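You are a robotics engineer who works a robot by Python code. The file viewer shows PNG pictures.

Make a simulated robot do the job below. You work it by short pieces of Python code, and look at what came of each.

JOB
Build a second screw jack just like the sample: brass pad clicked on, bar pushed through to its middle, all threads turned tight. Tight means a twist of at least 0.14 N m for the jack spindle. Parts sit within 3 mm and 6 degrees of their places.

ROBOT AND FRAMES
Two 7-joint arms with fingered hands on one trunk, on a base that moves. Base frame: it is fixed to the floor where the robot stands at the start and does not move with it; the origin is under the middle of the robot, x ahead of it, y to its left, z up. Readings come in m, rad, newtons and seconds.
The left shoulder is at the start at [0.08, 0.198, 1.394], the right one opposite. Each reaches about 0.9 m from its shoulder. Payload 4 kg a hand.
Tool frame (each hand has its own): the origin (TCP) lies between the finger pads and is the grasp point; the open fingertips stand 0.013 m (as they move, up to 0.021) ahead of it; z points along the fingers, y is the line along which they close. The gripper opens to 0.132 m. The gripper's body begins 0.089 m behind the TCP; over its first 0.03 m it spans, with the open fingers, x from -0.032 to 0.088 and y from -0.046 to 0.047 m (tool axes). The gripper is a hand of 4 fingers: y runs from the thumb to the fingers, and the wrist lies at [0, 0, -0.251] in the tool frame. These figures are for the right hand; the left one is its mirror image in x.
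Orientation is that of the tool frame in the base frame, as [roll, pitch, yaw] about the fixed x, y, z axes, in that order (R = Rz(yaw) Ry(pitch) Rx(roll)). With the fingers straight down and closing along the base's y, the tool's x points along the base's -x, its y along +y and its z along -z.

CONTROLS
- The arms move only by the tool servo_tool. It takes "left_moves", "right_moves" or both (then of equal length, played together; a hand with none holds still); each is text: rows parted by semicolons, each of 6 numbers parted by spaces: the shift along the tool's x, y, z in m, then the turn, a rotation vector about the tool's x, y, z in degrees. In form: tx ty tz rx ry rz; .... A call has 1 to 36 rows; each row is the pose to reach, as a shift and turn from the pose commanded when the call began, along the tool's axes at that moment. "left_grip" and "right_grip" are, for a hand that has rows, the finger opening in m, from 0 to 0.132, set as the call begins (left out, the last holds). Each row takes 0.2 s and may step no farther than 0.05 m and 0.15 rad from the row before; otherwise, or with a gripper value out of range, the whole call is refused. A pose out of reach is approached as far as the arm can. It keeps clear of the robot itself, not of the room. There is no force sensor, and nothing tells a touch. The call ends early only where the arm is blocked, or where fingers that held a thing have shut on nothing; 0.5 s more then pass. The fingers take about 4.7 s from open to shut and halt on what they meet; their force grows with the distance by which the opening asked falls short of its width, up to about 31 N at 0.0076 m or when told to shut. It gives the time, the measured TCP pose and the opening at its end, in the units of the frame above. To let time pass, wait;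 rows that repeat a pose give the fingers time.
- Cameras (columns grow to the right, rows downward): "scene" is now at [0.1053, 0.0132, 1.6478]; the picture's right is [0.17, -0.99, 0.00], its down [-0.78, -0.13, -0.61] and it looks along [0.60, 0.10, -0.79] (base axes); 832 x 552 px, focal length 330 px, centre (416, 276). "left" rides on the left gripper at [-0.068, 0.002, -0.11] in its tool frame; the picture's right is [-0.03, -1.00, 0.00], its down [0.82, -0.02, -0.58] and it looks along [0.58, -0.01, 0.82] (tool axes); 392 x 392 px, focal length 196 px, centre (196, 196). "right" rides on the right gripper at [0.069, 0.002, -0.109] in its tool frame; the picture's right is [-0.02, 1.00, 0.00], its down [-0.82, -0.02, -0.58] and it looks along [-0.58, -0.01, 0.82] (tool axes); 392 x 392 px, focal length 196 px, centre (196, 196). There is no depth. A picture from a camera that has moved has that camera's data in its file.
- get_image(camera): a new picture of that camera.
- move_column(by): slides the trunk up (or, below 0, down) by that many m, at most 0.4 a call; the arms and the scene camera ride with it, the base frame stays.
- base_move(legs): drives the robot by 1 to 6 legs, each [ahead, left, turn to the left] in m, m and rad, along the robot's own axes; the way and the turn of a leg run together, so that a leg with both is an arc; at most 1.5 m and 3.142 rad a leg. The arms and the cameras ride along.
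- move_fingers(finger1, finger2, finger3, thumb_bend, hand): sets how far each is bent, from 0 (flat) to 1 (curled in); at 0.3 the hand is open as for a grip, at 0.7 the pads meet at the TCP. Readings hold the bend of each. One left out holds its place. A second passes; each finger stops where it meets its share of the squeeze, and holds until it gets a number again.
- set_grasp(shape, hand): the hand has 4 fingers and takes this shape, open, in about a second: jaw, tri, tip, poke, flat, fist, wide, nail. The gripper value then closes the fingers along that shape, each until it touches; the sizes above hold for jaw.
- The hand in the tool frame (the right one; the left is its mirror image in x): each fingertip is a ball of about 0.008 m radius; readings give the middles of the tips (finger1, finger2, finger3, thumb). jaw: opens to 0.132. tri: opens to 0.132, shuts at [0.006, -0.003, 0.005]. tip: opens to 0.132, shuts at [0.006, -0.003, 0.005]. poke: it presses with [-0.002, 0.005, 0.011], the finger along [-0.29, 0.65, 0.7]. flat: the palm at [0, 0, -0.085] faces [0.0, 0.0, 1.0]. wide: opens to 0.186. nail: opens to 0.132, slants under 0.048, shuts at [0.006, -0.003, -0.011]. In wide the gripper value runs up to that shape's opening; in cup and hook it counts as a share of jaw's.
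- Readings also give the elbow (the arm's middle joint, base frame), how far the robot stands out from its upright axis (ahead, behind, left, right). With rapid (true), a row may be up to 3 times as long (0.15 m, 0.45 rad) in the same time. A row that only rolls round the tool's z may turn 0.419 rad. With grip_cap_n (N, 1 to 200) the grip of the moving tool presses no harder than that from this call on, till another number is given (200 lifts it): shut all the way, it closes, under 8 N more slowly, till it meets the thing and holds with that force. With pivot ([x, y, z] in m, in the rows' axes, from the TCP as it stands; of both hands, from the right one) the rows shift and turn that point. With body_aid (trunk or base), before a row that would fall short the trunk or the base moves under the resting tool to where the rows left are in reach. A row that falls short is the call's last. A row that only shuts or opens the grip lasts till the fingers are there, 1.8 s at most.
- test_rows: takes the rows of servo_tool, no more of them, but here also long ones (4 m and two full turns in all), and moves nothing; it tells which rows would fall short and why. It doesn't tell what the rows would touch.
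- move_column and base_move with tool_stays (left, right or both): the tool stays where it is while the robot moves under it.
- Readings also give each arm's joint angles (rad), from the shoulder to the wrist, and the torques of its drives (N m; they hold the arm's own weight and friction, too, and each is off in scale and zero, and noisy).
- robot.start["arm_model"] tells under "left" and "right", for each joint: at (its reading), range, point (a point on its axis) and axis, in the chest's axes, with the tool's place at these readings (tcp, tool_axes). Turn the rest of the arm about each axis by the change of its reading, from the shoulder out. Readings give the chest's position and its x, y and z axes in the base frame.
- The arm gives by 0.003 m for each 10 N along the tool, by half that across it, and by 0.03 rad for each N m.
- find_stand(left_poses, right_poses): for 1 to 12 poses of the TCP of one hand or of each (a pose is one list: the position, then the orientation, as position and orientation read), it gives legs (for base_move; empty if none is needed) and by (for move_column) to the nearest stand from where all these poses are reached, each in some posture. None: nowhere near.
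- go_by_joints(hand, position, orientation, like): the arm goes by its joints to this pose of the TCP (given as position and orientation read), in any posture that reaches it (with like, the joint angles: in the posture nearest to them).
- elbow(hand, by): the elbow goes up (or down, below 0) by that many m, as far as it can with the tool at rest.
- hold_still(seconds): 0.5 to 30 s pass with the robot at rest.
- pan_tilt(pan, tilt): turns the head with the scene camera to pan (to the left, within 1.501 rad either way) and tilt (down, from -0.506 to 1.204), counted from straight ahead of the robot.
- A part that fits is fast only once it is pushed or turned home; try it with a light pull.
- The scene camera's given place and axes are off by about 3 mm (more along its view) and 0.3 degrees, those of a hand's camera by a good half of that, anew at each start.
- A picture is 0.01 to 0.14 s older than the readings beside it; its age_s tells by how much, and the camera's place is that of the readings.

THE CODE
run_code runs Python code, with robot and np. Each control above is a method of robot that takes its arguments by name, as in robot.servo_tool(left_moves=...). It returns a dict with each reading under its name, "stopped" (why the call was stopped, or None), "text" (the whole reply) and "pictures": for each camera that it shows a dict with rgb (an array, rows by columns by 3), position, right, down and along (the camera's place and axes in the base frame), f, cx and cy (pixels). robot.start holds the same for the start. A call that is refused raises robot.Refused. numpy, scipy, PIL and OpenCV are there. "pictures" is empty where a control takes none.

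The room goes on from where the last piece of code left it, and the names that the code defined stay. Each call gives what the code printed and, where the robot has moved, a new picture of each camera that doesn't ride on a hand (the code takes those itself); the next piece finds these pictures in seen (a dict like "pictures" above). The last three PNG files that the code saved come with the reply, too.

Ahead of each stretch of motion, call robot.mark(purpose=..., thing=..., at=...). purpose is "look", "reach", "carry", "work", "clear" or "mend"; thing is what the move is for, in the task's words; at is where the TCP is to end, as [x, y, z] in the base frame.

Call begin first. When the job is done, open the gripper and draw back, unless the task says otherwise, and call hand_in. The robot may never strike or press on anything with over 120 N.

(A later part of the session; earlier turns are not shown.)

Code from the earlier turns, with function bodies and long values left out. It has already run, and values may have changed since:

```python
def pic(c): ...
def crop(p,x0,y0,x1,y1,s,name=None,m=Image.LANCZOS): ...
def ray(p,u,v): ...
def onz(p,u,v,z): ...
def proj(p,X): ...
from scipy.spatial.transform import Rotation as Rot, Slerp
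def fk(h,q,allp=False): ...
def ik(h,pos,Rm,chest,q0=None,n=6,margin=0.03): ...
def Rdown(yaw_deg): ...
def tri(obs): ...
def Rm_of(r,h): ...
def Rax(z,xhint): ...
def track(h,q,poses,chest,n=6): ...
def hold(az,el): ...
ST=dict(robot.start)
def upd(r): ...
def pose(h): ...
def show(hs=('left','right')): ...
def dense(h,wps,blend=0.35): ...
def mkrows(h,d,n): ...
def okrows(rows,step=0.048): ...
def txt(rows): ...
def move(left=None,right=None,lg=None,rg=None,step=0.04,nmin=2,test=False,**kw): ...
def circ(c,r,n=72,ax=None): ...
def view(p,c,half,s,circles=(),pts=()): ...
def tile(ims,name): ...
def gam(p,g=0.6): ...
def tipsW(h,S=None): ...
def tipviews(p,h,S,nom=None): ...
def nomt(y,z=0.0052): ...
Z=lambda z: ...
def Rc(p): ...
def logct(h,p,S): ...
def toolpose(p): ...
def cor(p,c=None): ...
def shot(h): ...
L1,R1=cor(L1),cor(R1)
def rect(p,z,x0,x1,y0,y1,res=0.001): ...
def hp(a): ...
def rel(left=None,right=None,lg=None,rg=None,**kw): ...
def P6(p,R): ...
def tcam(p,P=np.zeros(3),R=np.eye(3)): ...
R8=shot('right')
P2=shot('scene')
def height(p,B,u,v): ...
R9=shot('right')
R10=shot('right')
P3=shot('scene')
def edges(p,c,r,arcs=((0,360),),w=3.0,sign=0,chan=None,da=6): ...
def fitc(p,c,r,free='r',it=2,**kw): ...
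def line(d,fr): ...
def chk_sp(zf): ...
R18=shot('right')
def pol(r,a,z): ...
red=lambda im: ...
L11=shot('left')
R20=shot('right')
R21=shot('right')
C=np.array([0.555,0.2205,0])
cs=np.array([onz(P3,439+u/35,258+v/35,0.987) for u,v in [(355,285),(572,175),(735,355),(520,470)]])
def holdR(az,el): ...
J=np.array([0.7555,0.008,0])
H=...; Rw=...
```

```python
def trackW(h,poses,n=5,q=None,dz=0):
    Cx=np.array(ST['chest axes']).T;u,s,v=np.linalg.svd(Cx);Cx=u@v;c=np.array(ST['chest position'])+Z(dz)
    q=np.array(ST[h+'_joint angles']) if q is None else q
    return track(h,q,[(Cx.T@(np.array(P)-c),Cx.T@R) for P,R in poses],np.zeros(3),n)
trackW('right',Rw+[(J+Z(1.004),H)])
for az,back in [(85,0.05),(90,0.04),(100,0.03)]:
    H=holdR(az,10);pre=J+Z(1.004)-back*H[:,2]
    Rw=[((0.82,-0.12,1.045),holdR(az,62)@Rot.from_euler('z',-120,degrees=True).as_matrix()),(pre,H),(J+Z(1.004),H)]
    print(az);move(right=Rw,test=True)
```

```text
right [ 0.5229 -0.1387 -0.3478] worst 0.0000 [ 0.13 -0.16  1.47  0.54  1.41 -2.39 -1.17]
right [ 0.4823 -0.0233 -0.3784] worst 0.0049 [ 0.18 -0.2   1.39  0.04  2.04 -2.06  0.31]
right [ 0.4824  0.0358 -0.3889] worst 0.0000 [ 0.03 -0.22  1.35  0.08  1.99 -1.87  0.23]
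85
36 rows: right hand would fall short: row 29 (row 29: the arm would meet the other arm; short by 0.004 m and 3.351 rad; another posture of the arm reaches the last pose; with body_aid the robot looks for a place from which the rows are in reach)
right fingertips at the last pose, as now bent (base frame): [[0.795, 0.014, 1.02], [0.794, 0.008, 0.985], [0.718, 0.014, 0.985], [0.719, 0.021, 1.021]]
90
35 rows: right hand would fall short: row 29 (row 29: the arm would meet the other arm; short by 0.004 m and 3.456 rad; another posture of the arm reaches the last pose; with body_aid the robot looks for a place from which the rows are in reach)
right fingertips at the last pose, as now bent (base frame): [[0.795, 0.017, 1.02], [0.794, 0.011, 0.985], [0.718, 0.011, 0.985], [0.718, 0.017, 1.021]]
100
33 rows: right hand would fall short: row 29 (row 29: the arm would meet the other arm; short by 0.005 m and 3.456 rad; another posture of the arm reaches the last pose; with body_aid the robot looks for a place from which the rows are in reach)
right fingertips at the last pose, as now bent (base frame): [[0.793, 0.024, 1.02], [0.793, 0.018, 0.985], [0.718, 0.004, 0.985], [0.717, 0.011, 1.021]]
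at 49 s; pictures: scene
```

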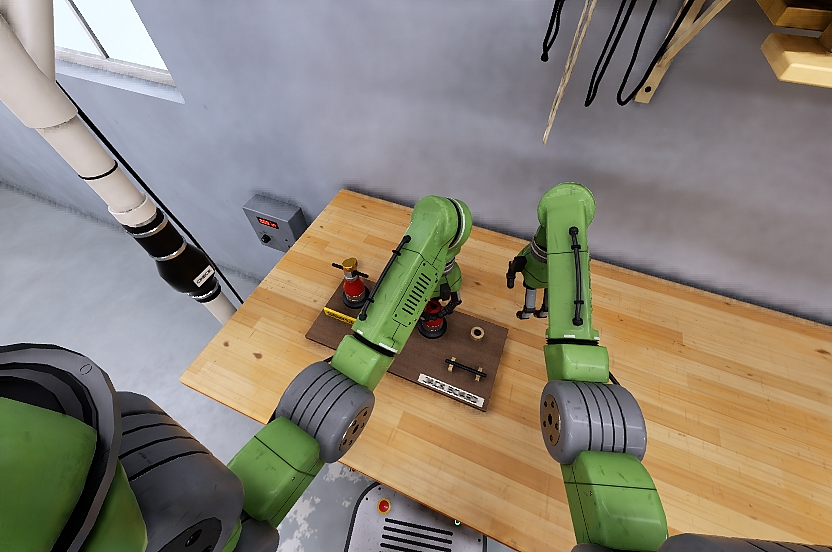

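```python
_mk=mkrows
def mkrows(h,d,n):
    rows=_mk(h,d,n)
    for i in range(1,len(rows)):
        v=rows[i,3:];m=np.linalg.norm(v)
        if m>60 and v@rows[i-1,3:]<0: rows[i,3:]=v*(1-360/m)
    return rows
robot.mark(purpose='clear',thing='red jack body',at=[0.756,0.008,1.07])
r=rel(left=[[0,0,-0.003,0,0,0]]*3,lg=0.045)
H=holdR(100,10);pre=J+Z(1.004)-0.055*H[:,2]
Rw=[((0.84,-0.15,1.045),holdR(100,62)@Rot.from_euler('z',-120,degrees=True).as_matrix()),(pre,H)]
Lw=[((0.756,0.008,1.066),Rdown(228)),((0.83,0.012,1.06),Rdown(300)),((0.914,0.017,1.022),Rdown(372))]
move(left=Lw,right=Rw,test=True)
```

```text
t 50.5 stopped None chest [0.3012, -0.1535, 1.3951]
left [0.7557, 0.0069, 1.0325] [-179.9    0.1 -135.1] w 0.048 q [-0.38, -0.183, 1.326, 0.845, 2.053, 2.63, -1.759] 
   tq [-0.4, 10.54, 11.93, 5.48, -0.05, -0.07, -0.1] el [0.4593, 0.044, 1.1926] 
   tips [[-0.0173, 0.0323, 0.0051], [0.0186, 0.0319, 0.0046], [0.0175, -0.0319, 0.0054], [-0.0183, -0.0318, 0.0055]] [0.55, 0.55, 0.55, 0.55]
32 rows: every row is in reach
left fingertips at the last pose, as now bent (base frame): [[0.902, -0.018, 1.016], [0.937, -0.01, 1.015], [0.924, 0.053, 1.016], [0.889, 0.045, 1.016]]
right fingertips at the last pose, as now bent (base frame): [[0.801, -0.029, 1.031], [0.802, -0.035, 0.996], [0.727, -0.049, 0.995], [0.726, -0.042, 1.032]]
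at 50 s; pictures: scene
```

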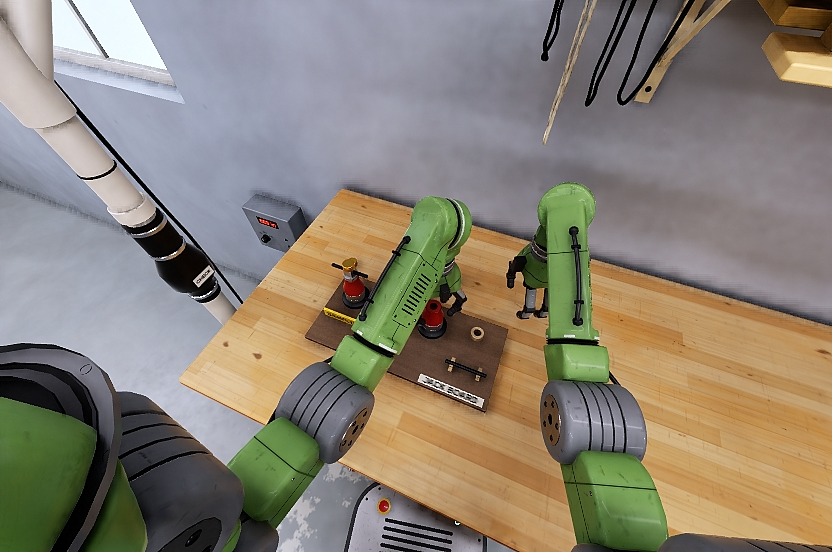

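```python
robot.mark(purpose='reach',thing='jack spindle (left hand); jack body to steady it (right hand)',at=[0.914,0.017,0.964])
r=move(left=Lw,right=Rw,rg=0.075)
L13=shot('left');R22=shot('right')
view(gam(L13,.8),(196,155),45,11).save('a.png');crop(gam(R22,.8),0,0,392,392,2.5,'r.png')
```

```text
32 rows
t 57.4 stopped None chest [0.3019, -0.1544, 1.3866]
left [0.9134, 0.0182, 1.0193] [180.    0.3  12.2] w 0.0454 q [-0.332, 0.785, 0.326, 0.733, 2.274, 2.339, 0.984] 
   tq [-0.66, 19.22, 12.1, 5.89, 0.0, 0.04, -0.1] el [0.6104, 0.041, 1.2249] 
   tips [[-0.0183, 0.0312, 0.0055], [0.0177, 0.0308, 0.0051], [0.0178, -0.0302, 0.0052], [-0.0181, -0.0311, 0.004]] [0.56, 0.56, 0.56, 0.56]
right [0.7647, -0.0471, 1.0154] [178.7 -79.7 101.5] w 0.0747 q [0.175, -0.384, 1.571, 0.028, 2.002, -1.937, 0.257] 
   tq [0.46, 8.65, 12.34, 4.95, 1.08, 0.3, -0.19] el [0.5337, -0.3148, 1.2023] 
   tips [[0.0182, 0.0452, 0.0051], [-0.0173, 0.0447, 0.0048], [-0.0175, -0.0465, 0.0051], [0.0192, -0.0457, 0.005]] [0.47, 0.47, 0.47, 0.48]
at 57 s; pictures: scene, a.png, r.png
```

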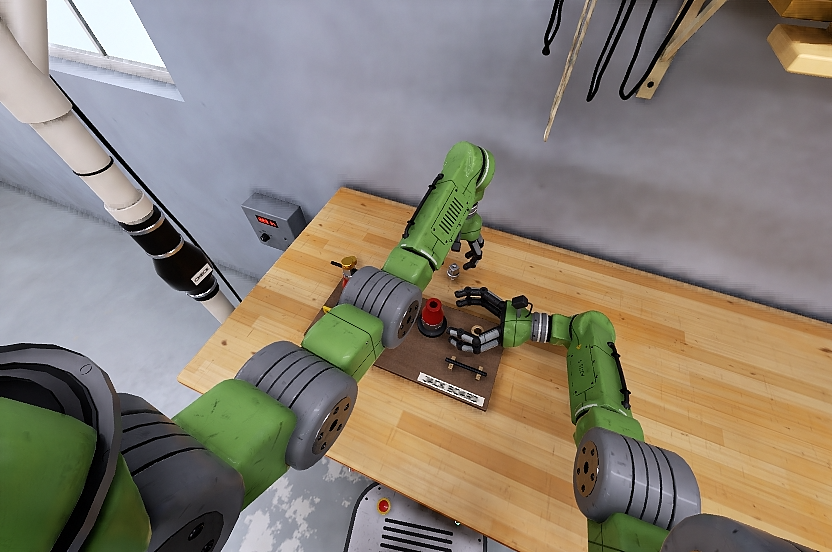

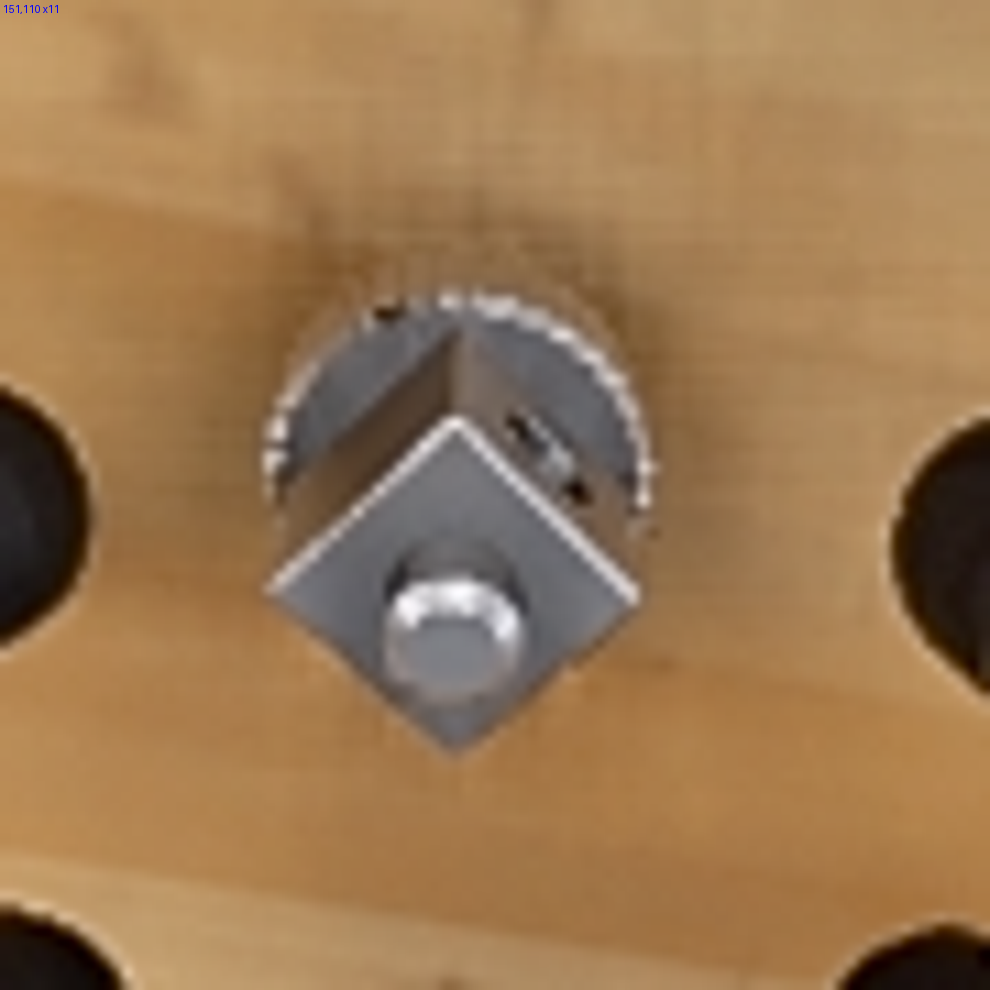

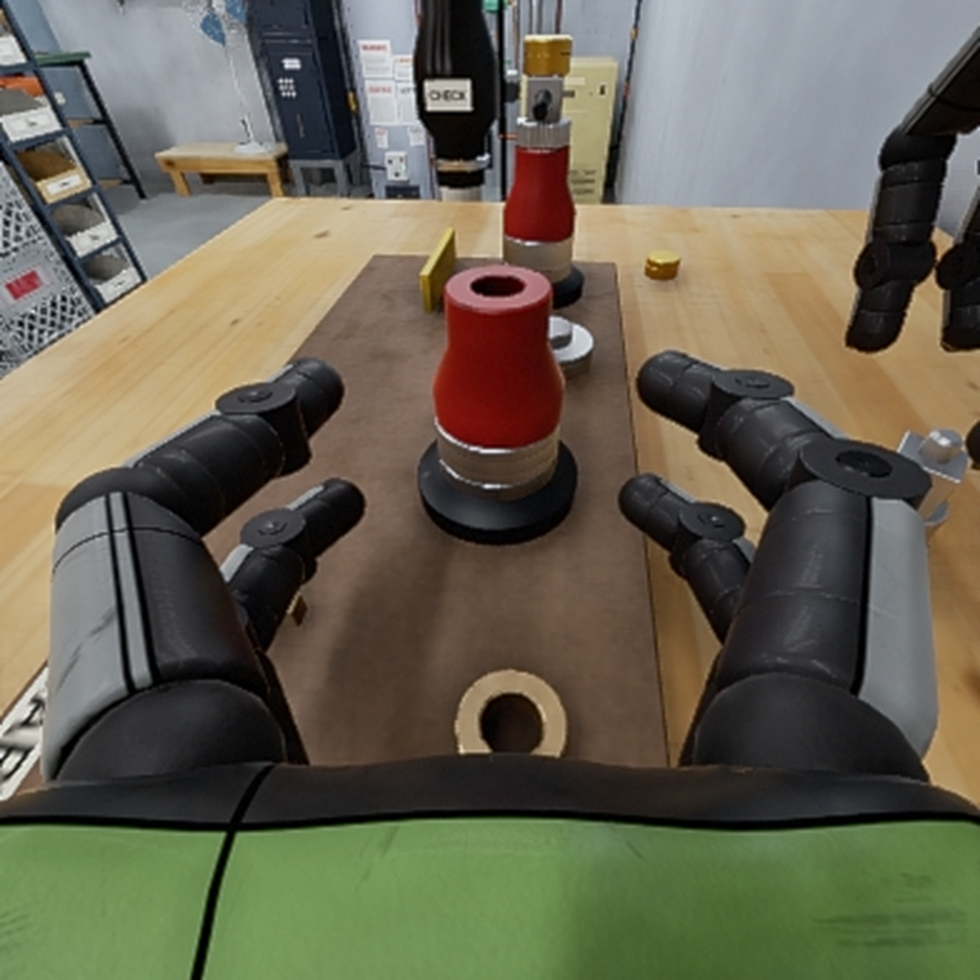

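```python
crop(gam(R22,.8),185,5,285,130,8,'a.png');crop(gam(R22,.8),155,95,255,225,8,'b.png')
pin=tri([(L13,151+453/11,110+648/11),(R22,944/2.5,438/2.5)]);print('pin',pin)
t=tcam(L13)
for z in (0.030,0.033,0.036):
    cs=np.array([onz(t,151+u/11,110+v/11,z) for u,v in [(456,412),(643,600),(455,760),(264,591)]]);print(z,cs.mean(0),np.linalg.norm(cs[0]-cs[2])/2**.5,np.linalg.norm(cs[1]-cs[3])/2**.5,cs[0]-cs[2])
cs=np.array([onz(t,151+u/11,110+v/11,0.033) for u,v in [(456,412),(643,600),(455,760),(264,591)]]);c=cs.mean(0)
print('head bottom',height(t,cs[0],151+459/11,110+325/11),'pin top',height(t,c,151+453/11,110+652/11))
print(fitc(t,[c[0],c[1],0.055],0.015,sign=-1,arcs=((100,260),)))
print('sample top',tri([(R22,548/2.5,37/2.5),(P2,348.8,261.7)]))
print(toolpose(L13)[0],toolpose(R22)[0])
```

```text
pin (array([0.9118, 0.0136, 0.9932]), [array([ 0.92, -1.23]), array([1.86, 0.07])])
0.03 [-0.0011  0.002   0.03  ] 0.018967327832420517 0.018867106847487387 [-0.0268  0.0004  0.    ]
0.033 [0.0004 0.0021 0.033 ] 0.01937921776361731 0.01927682040386991 [-0.0274  0.0004  0.    ]
0.036 [0.0018 0.0021 0.036 ] 0.019791107694814108 0.019686533960252432 [-0.028   0.0004  0.    ]
head bottom [-0.0134  0.0022  0.0504] pin top [0.0004 0.002  0.0242]
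fit [ 1.44  2.1  55.  ] r 15.66 res 0.09
(array([0.0014, 0.0021, 0.055 ]), np.float64(0.015661854298542204))
sample top (array([0.7544, 0.216 , 1.0864]), [array([ 1.89, -1.78]), array([-0.34,  1.3 ])])
[0.912  0.0151 1.0192] [ 0.7649 -0.0455  1.0164]
at 57 s; pictures: a.png, b.png
```

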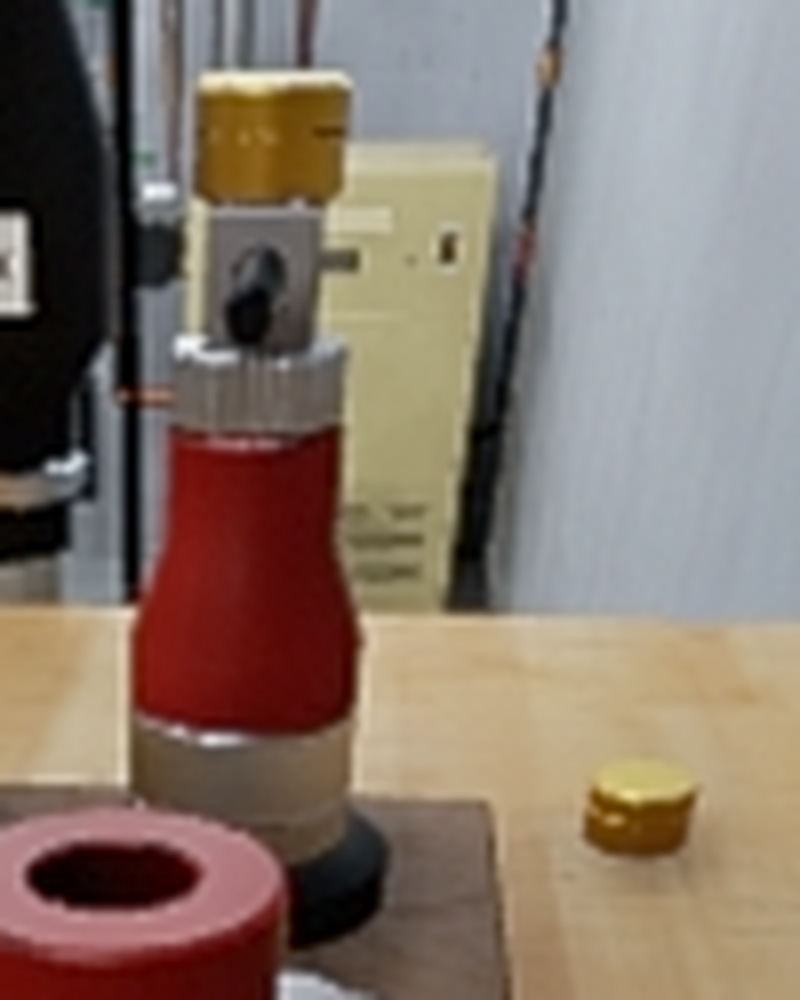

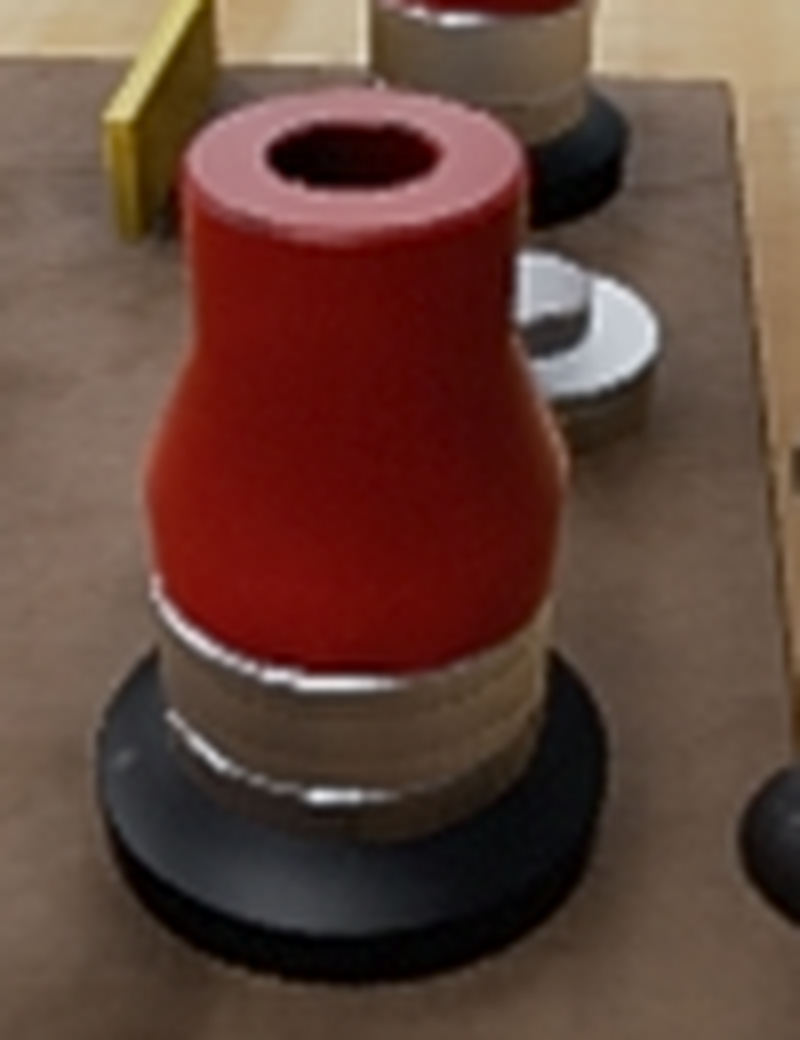

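```python
def levels(p,axis,items,x0,y0,s):
    d=(p['position']-axis)*[1,1,0];d/=np.linalg.norm(d)
    for n,u,v,r_ in items: print('  ',n,round(height(p,axis+d*r_,x0+u/s,y0+v/s)[2],4))
def axis_from_foot(p,u,v,z=0.952):
    B=onz(p,u,v,z);d=(p['position']-B)*[1,1,0];d/=np.linalg.norm(d);return B-d*0.033
A=axis_from_foot(R22,155+350/8,95+981/8);print('new',A)
levels(R22,A,[('ring bottom',350,847,.0235),('ring top',350,675,.0235),('body top',352,238,.016),('hole',353,156,0)],155,95,8)
SA=axis_from_foot(R22,185+240/8,5+953/8);print('sample',SA)
levels(R22,SA,[('ring bottom',240,875,.0235),('ring top',240,735,.0235),('body top',255,443,.016),('collar top',258,365,.016),('bar',260,272,.01),('head top',266,208,.01),('pad top',275,85,.013)],185,5,8)
B=onz(R22,185+635/8,5+856/8,0.941);print('pad',B,height(R22,B,185+641/8,5+800/8))
```

```text
new [0.7566 0.0093 0.952 ]
   ring bottom 0.9656
   ring top 0.9926
   body top 1.0377
   hole 1.0383
sample [0.7544 0.2095 0.952 ]
   ring bottom 0.9643
   ring top 0.9918
   body top 1.0382
   collar top 1.0494
   bar 1.0614
   head top 1.0697
   pad top 1.0849
pad [0.8454 0.2642 0.941 ] [0.8439 0.2645 0.9542]
at 57 s; pictures: none, as the robot has not moved
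```

```python
Pr,Rr=toolpose(R22);J=np.array([0.7566,0.0093,0])
tgt=J+Z(1.0055)-0.0055*H[:,2]*[1,1,0]
dR=np.r_[Rr.T@(tgt-Pr),0,0,0];print(dR)
fr=(0.12,0.38,0.66,0.88,1)
r=rel(left=line([0.0013,0.0021,0.0555],fr),right=[dR*f for f in fr],lg=0.032,rg=0.062)
L14=shot('left');R23=shot('right')
view(gam(L14,.8),(196,185),55,9).save('a.png');crop(gam(R23,.8),0,0,392,392,2.5,'r.png');print(toolpose(L14)[0],toolpose(R23)[0])
```

```text
[-0.0019  0.0015  0.0512  0.      0.      0.    ]
t 58.9 stopped None chest [0.3014, -0.1526, 1.3818]
left [0.917, 0.0149, 0.9661] [180.    0.3  12.1] w 0.0327 q [-0.335, 0.806, 0.218, 0.691, 2.41, 2.126, 1.122] 
   tq [-0.27, 19.13, 11.77, 5.85, 0.07, -0.18, -0.07] el [0.6067, 0.0371, 1.2106] 
   tips [[-0.0176, 0.0241, 0.0044], [0.0177, 0.0234, 0.005], [0.018, -0.0249, 0.0055], [-0.0189, -0.0235, 0.005]] [0.61, 0.6, 0.61, 0.6]
right [0.7573, 0.0048, 1.0039] [179.1 -80.  101.2] w 0.0622 q [0.042, -0.368, 1.506, 0.079, 1.967, -1.768, 0.201] 
   tq [0.31, 7.79, 13.14, 5.77, 1.0, 0.36, -0.08] el [0.5314, -0.2979, 1.1902] 
   tips [[0.0184, 0.0386, 0.0049], [-0.0183, 0.0387, 0.0055], [-0.0181, -0.0394, 0.0051], [0.0197, -0.0386, 0.0052]] [0.51, 0.51, 0.51, 0.51]
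[0.9138 0.0123 0.9655] [0.7575 0.0051 1.0046]
at 59 s; pictures: scene, a.png, r.png
```

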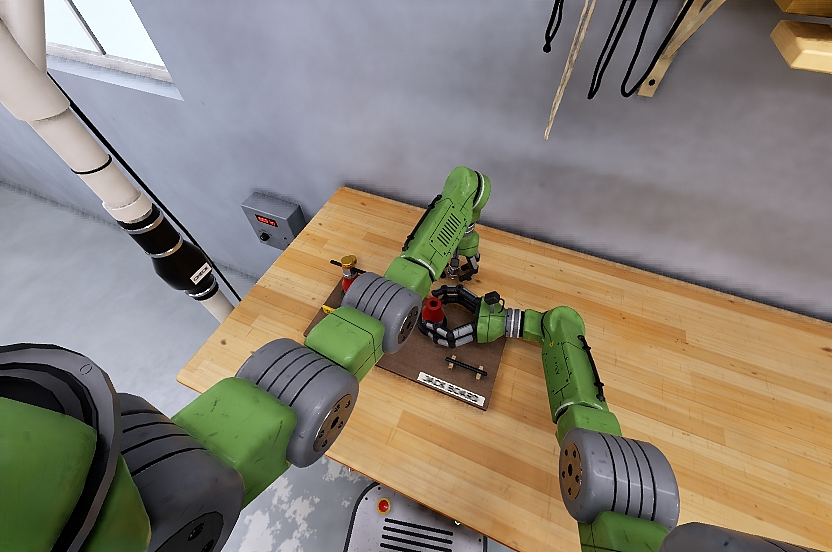

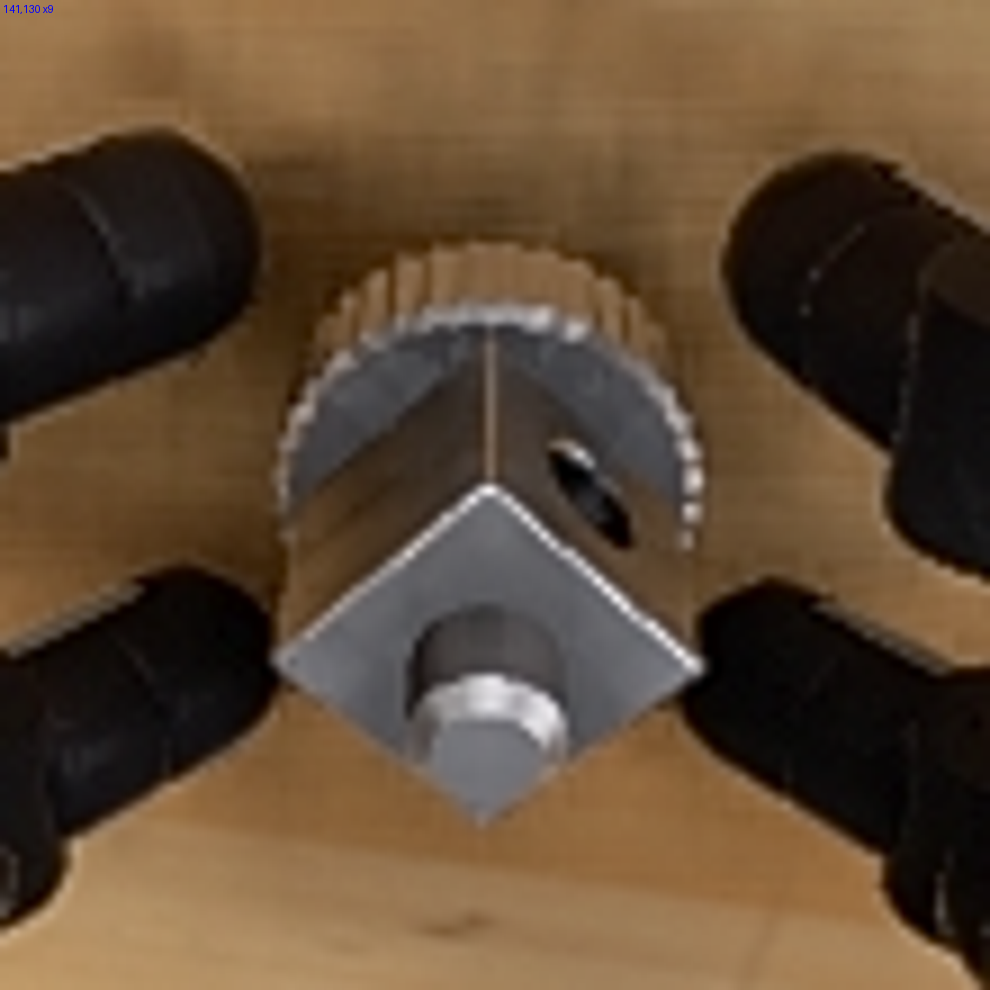

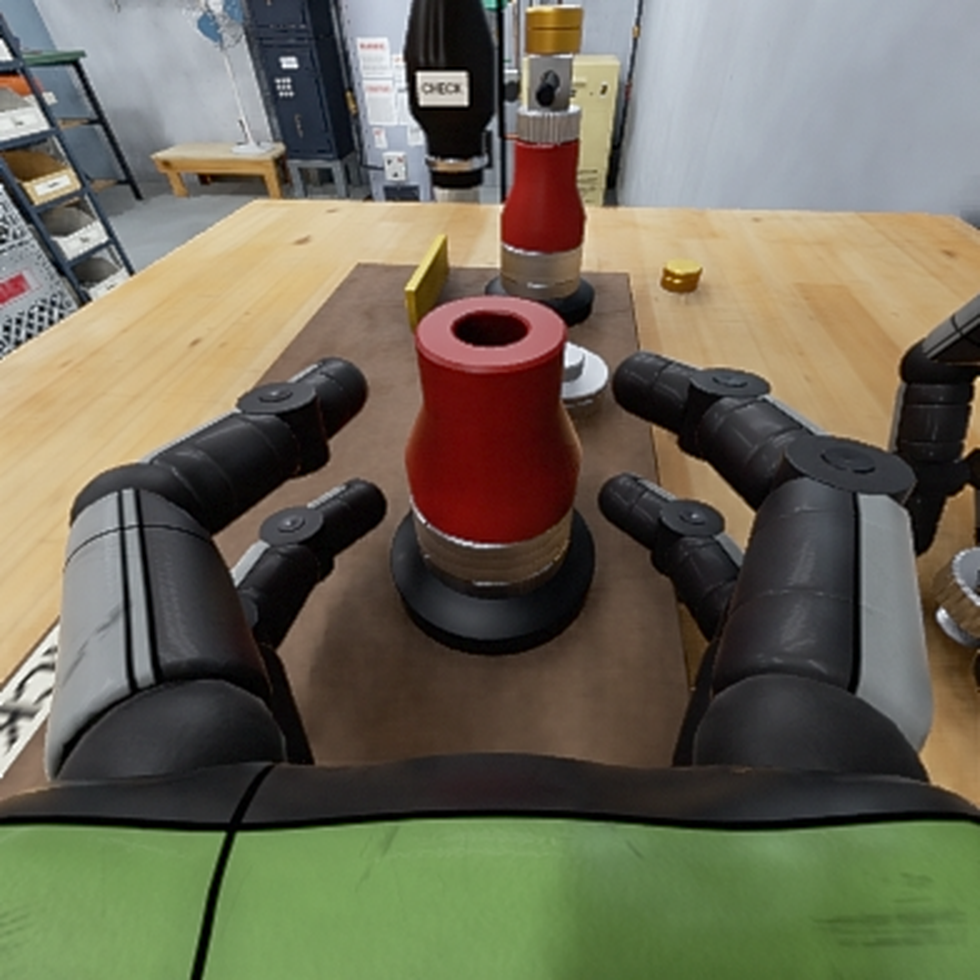

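```python
t=tcam(L14);t0=tcam(L13,P=np.array([-0.0013,-0.0021,-0.0545]))
c14=[(488,479),(708,666),(482,828),(271,662)];c13=[(456,412),(643,600),(455,760),(264,591)]
cs=np.array([tri([(t,141+a[0]/9,130+a[1]/9),(t0,151+b[0]/11,110+b[1]/11)])[0] for a,b in zip(c14,c13)]);print(cs,cs.mean(0))
for z in (-0.021,-0.019,-0.017):
    cs=np.array([onz(t,141+u/9,130+v/9,z) for u,v in c14]);print(z,cs.mean(0),np.linalg.norm(cs[0]-cs[2])/2**.5,np.linalg.norm(cs[1]-cs[3])/2**.5,cs[0]-cs[2],'head bottom',height(t,cs[0],141+491/9,130+335/9)[2])
    c=fitc(t,[0,0,z+0.02],0.016,sign=-1,arcs=((95,265),));print('   collar bottom',height(t,c[0]-[c[1],0,0],141+495/9,130+241/9))
for z in (1.075,1.10,1.115): 
    move(left=[((0.905,0.014,1.03),Rdown(20)),((0.83,0.012,z),Rdown(75)),((0.756,0.009,z),Rdown(125))],test=True)
```

```text
[[-0.0134  0.     -0.0183]
 [ 0.0008 -0.0143 -0.0177]
 [ 0.0145 -0.0003 -0.0185]
 [ 0.0008  0.0138 -0.0182]] [ 0.0007 -0.0002 -0.0182]
-0.021 [-0.0015 -0.0003 -0.021 ] 0.019286729154094698 0.019238842017773136 [-0.0273  0.0003  0.    ] head bottom -0.002765187221220683
fit [-1.13 -0.31 -1.  ] r 15.30 res 0.14
   collar bottom [-0.0164 -0.0004  0.0093]
-0.019 [ 0.     -0.0003 -0.019 ] 0.019729346645198896 0.019680360531234967 [-0.0279  0.0003  0.    ] head bottom -0.000346710505007522
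fit [ 0.11 -0.33  1.  ] r 15.56 res 0.11
   collar bottom [-0.0155 -0.0004  0.0115]
-0.017 [ 0.0016 -0.0004 -0.017 ] 0.020171964136303108 0.020121879044696797 [-0.0285  0.0003  0.    ] head bottom 0.002071766211205639
fit [ 1.36 -0.38  3.  ] r 15.86 res 0.16
   collar bottom [-0.0145 -0.0005  0.0136]
18 rows: every row is in reach
left fingertips at the last pose, as now bent (base frame): [[0.783, 0.009, 1.069], [0.763, 0.038, 1.069], [0.723, 0.011, 1.069], [0.744, -0.019, 1.068]]
18 rows: every row is in reach
left fingertips at the last pose, as now bent (base frame): [[0.783, 0.009, 1.094], [0.763, 0.038, 1.094], [0.723, 0.01, 1.094], [0.744, -0.019, 1.093]]
18 rows: left hand would fall short: row 18 (row 18: joint 3, 6 at its end (1 is at the shoulder); short by 0.009 m and 0.07 rad; no clear posture reaches the last pose from here; it does with the base 0.0 m ahead and 0.1 to the left; it does with the tool turned by [0.157, -0.209, 0.0] rad about the base axes; with body_aid the robot looks for a place from which the rows are in reach)
left fingertips at the last pose, as now bent (base frame): [[0.783, 0.008, 1.109], [0.763, 0.038, 1.109], [0.723, 0.01, 1.109], [0.744, -0.019, 1.108]]
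at 59 s; pictures: scene
```

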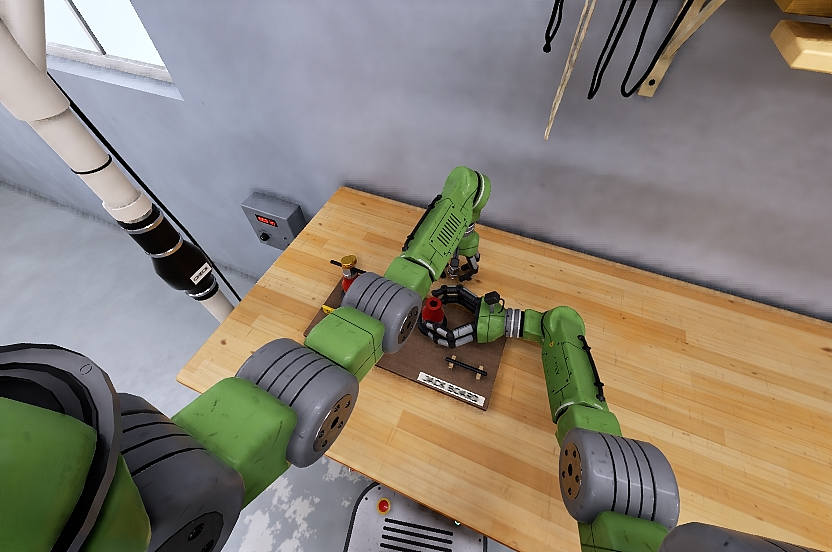

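```python
r=rel(left=[[0.0001,-0.0003,0.002,0,0,0]]*4,right=[[0.0005,0,0,0,0,0]]*4,lg=0.0,rg=0.0,grip_cap_n=12)
L15=shot('left');R24=shot('right')
view(gam(L15,.8),(196,185),55,9).save('a.png');crop(gam(R24,.8),0,0,392,392,2.5,'r.png');print(toolpose(L15)[0],toolpose(R24)[0])
```

```text
t 60.9 stopped None chest [0.3021, -0.1529, 1.3818]
left [0.9157, 0.0169, 0.9624] [180.    0.3  12.1] w 0.0085 q [-0.333, 0.805, 0.218, 0.693, 2.41, 2.126, 1.121] 
   tq [-0.03, 19.68, 12.94, 6.29, -0.05, -0.01, -0.12] el [0.6064, 0.0389, 1.2083] 
   tips [[-0.0182, 0.0116, 0.0048], [0.0175, 0.0082, 0.0045], [0.0175, -0.0098, 0.0035], [-0.0187, -0.0116, 0.0049]] [0.68, 0.7, 0.7, 0.67]
right [0.7581, 0.0044, 1.004] [179.2 -79.9 100.8] w 0.0356 q [0.038, -0.382, 1.515, 0.098, 1.963, -1.766, 0.213] 
   tq [-0.41, 7.7, 13.43, 6.19, 1.17, 0.27, -0.09] el [0.5286, -0.2995, 1.1859] 
   tips [[0.0173, 0.0224, 0.005], [-0.0185, 0.0292, 0.0046], [-0.0181, -0.0272, 0.0034], [0.0184, -0.0209, 0.0036]] [0.61, 0.57, 0.58, 0.61]
[0.9144 0.015  0.9632] [0.7567 0.0051 1.0045]
at 61 s; pictures: scene, a.png, r.png
```

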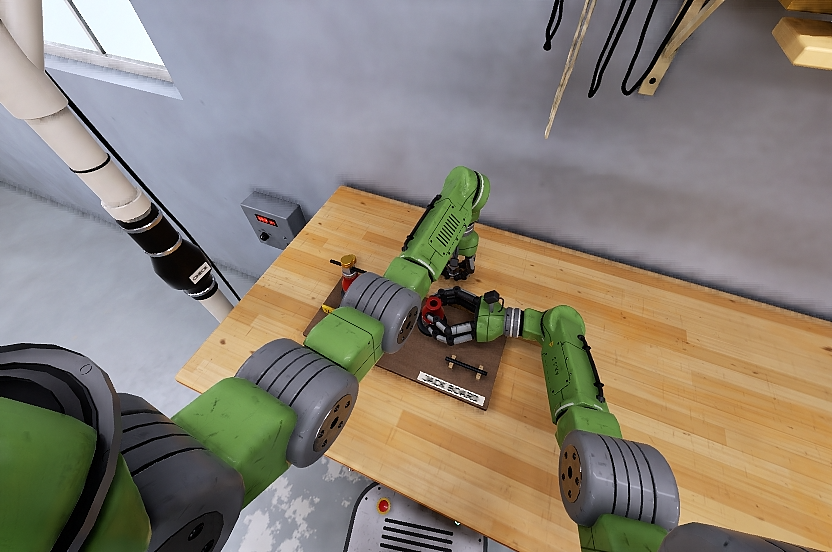

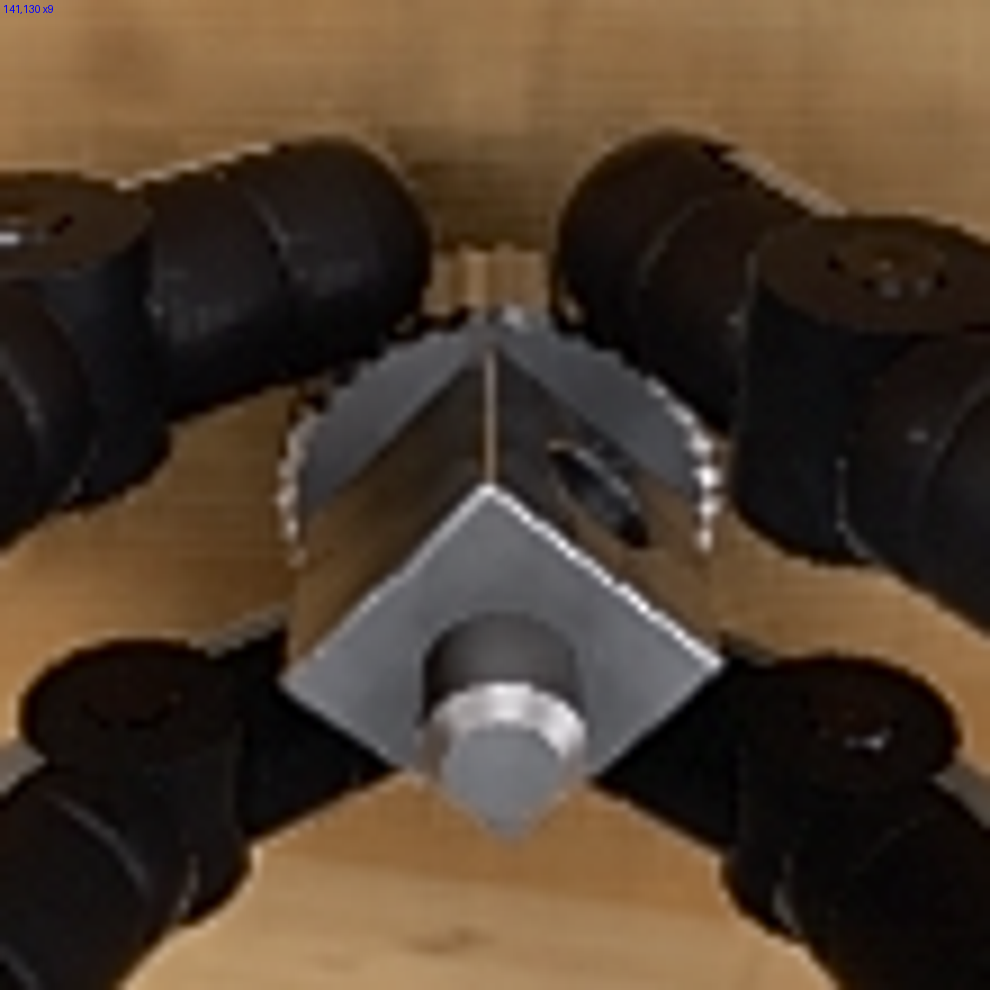

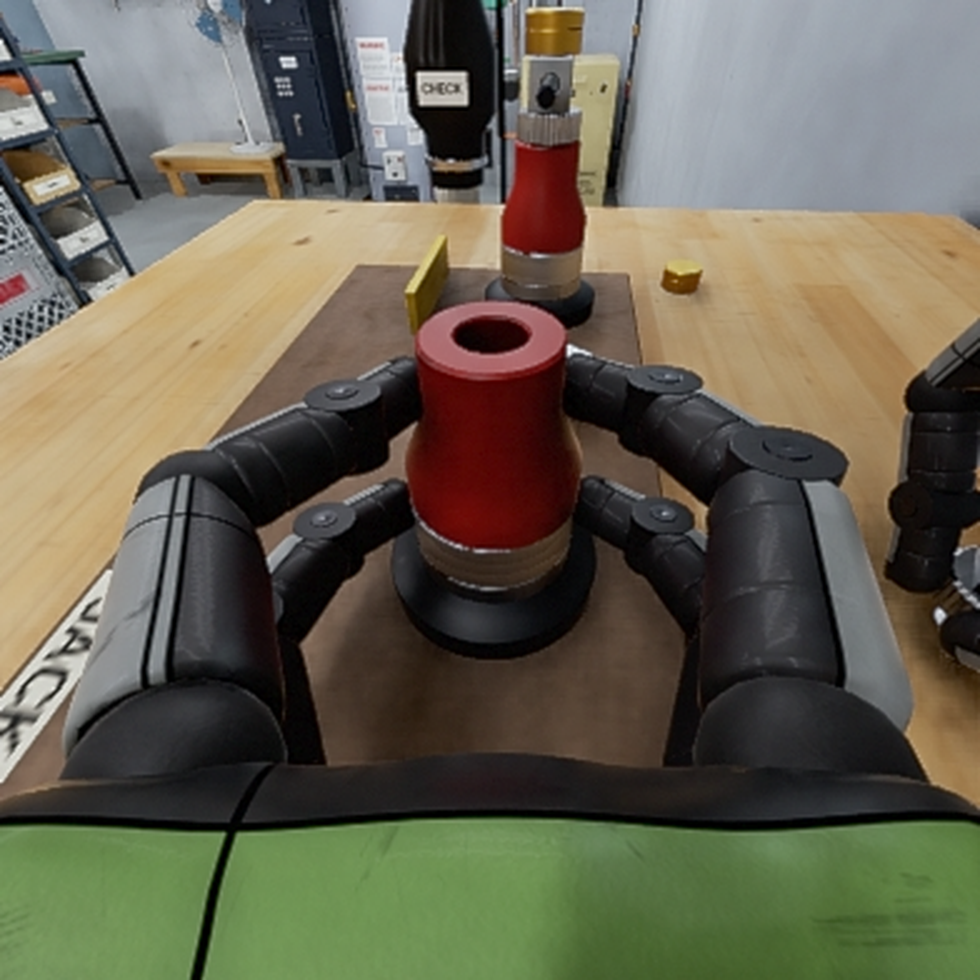

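```python
robot.mark(purpose='carry',thing='jack spindle',at=[0.756,0.009,1.06])
r=rel(left=[[0,0,-z,0,0,0] for z in (0.003,0.008,0.014)])
L16=shot('left')
tile([view(gam(p,.8),(196,185),55,5) for p in (L15,L16)],'a.png')
```

```text
t 62.6 stopped None chest [0.3023, -0.1529, 1.3818]
left [0.9151, 0.017, 0.977] [180.    0.2  12.1] w 0.0092 q [-0.333, 0.791, 0.258, 0.703, 2.375, 2.185, 1.084] 
   tq [-0.22, 20.03, 12.69, 5.91, -0.07, -0.02, -0.13] el [0.6068, 0.0371, 1.2078] 
   tips [[-0.0173, 0.0104, 0.0035], [0.0175, 0.0082, 0.0045], [0.0174, -0.009, 0.0029], [-0.0187, -0.0116, 0.0049]] [0.68, 0.71, 0.7, 0.67]
at 63 s; pictures: scene, a.png
```

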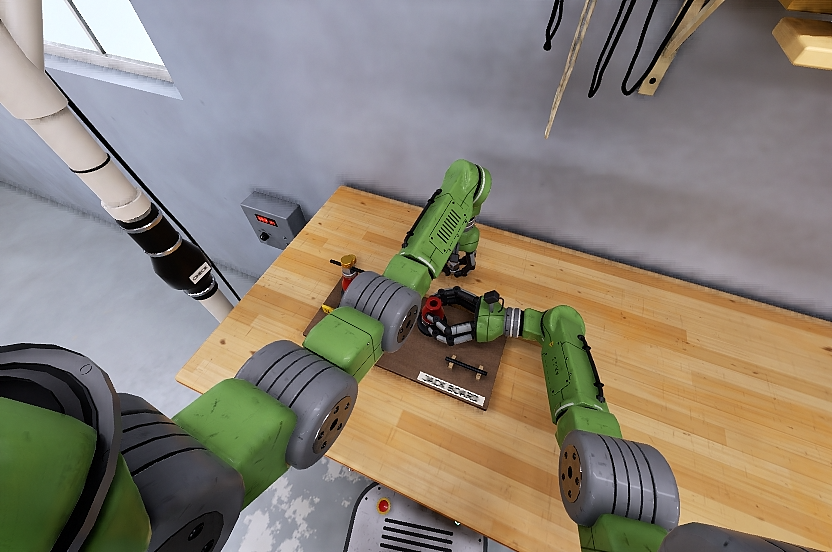

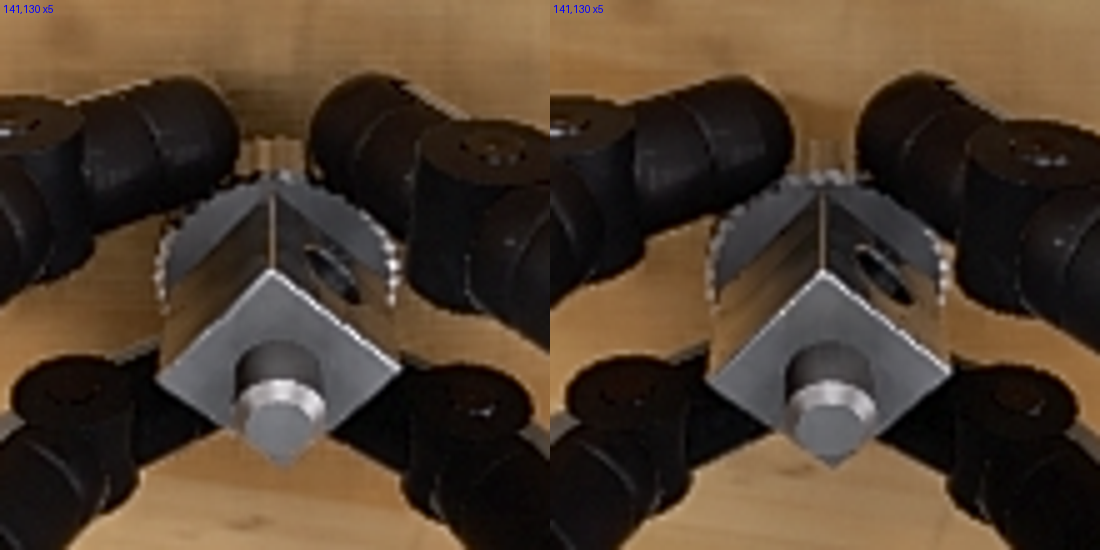

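```python
r=move(left=[((0.905,0.015,1.045),Rdown(30)),((0.84,0.012,1.082),Rdown(70)),((0.765,0.009,1.08),Rdown(118)),((0.7565,0.009,1.068),Rdown(124))])
L17=shot('left');R25=shot('right')
view(gam(L17,.7),(196,175),60,8).save('a.png');view(gam(R25,.7),(196,100),60,8).save('b.png');print(toolpose(L17)[0],toolpose(R25)[0]);print(r['text'].split('right_elbow')[1][:200])
```

```text
17 rows
t 67.2 stopped None chest [0.3011, -0.1546, 1.3838]
left [0.7558, 0.0082, 1.0689] [179.9  -0.3 123.7] w 0.0092 q [-0.382, -0.164, 1.51, 0.696, 1.908, 2.787, 2.618] 
   tq [-0.12, 11.8, 12.78, 5.99, 0.04, -0.08, -0.1] el [0.4658, 0.041, 1.2155] 
   tips [[-0.0173, 0.0104, 0.0035], [0.0175, 0.0082, 0.0045], [0.018, -0.0075, 0.0041], [-0.0197, -0.0122, 0.0045]] [0.68, 0.7, 0.7, 0.67]
[0.7553 0.0057 1.0687] [0.7563 0.0054 1.0046]
: [0.5278, -0.2998, 1.1842]
left joints allow a turn about the tool's z of: [5.76, -0.349]
trunk travel left (down, up): [-0.793, 0.047]
robot x, y, heading: [0.2977, -0.1532, 0.263]
stands out: [0.54
at 67 s; pictures: scene, a.png, b.png
```

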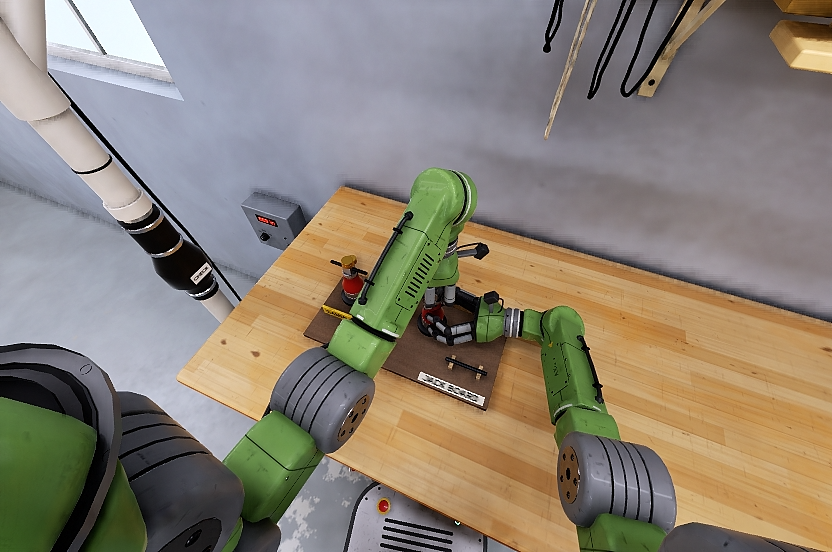

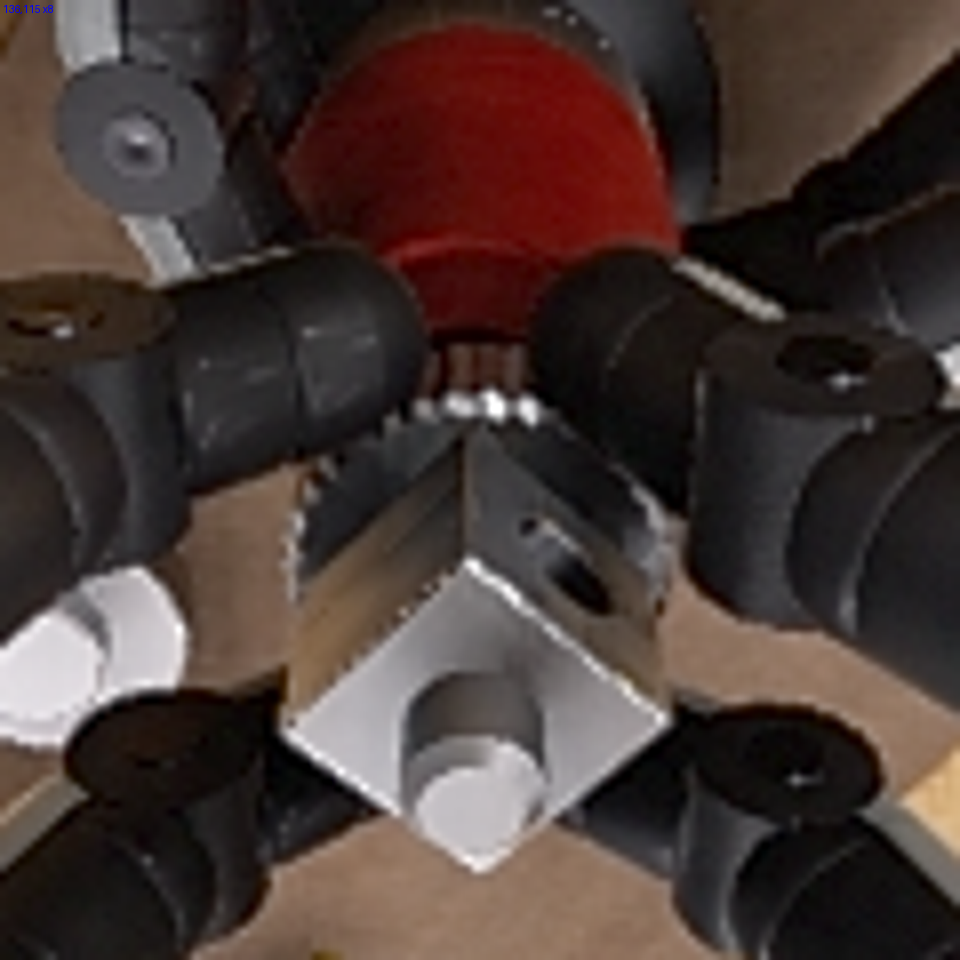

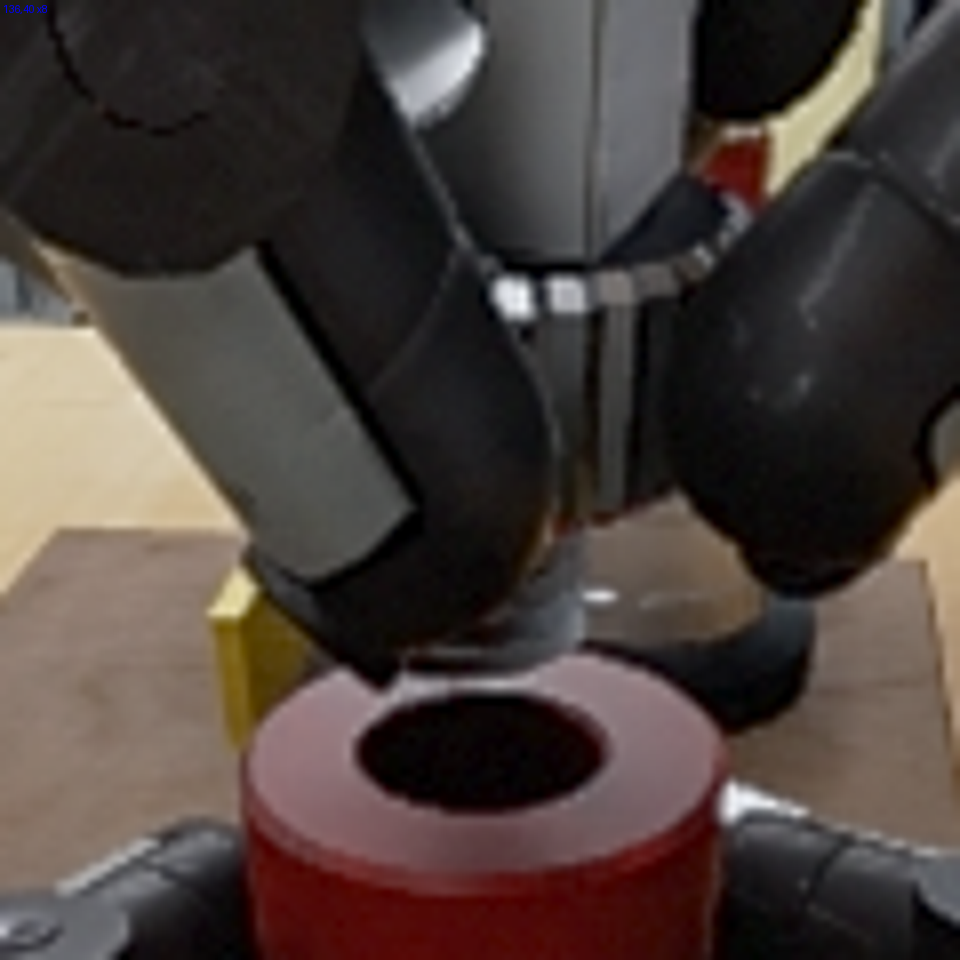

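```python
t=tcam(L17);zb=1.0688-1.038
cs=np.array([onz(t,136+u/8,115+v/8,-0.0202) for u,v in [(468,556),(672,717),(478,874),(279,733)]]);print(cs.mean(0),np.linalg.norm(cs[1]-cs[3])/2**.5)
print('collar near bottom',onz(t,136+482/8,115+343/8,0.0105)+[0.0155,0,0])
print('hole near',onz(t,136+482/8,115+331/8,zb)+[0.0086,0,0],'top near',onz(t,136+482/8,115+241/8,zb+0.001)+[0.0165,0,0])
cb=fitc(t,[0,0,zb+0.046],0.0235,sign=-1,arcs=((130,231),),chan=red,free='n',w=5)
Hc=onz(R25,136+483/8,40+751/8,1.038);print(Hc)
view(gam(R25,.7),(196,120),30,16,[(Hc,0.0086),(Hc+Z(0.008),0.007),(Hc+Z(0.020),0.0155)]).save('a.png')
```

```text
[ 0.0004 -0.0004 -0.0202] 0.01980624833157951
collar near bottom [ 0.0004 -0.0006  0.0105]
hole near [ 0.0014 -0.0008  0.0308] top near [ 0.0008 -0.0006  0.0318]
fit [-0.09 -0.08 76.8 ] r 23.50 res 0.17
[0.7565 0.0089 1.038 ]
at 67 s; pictures: a.png
```

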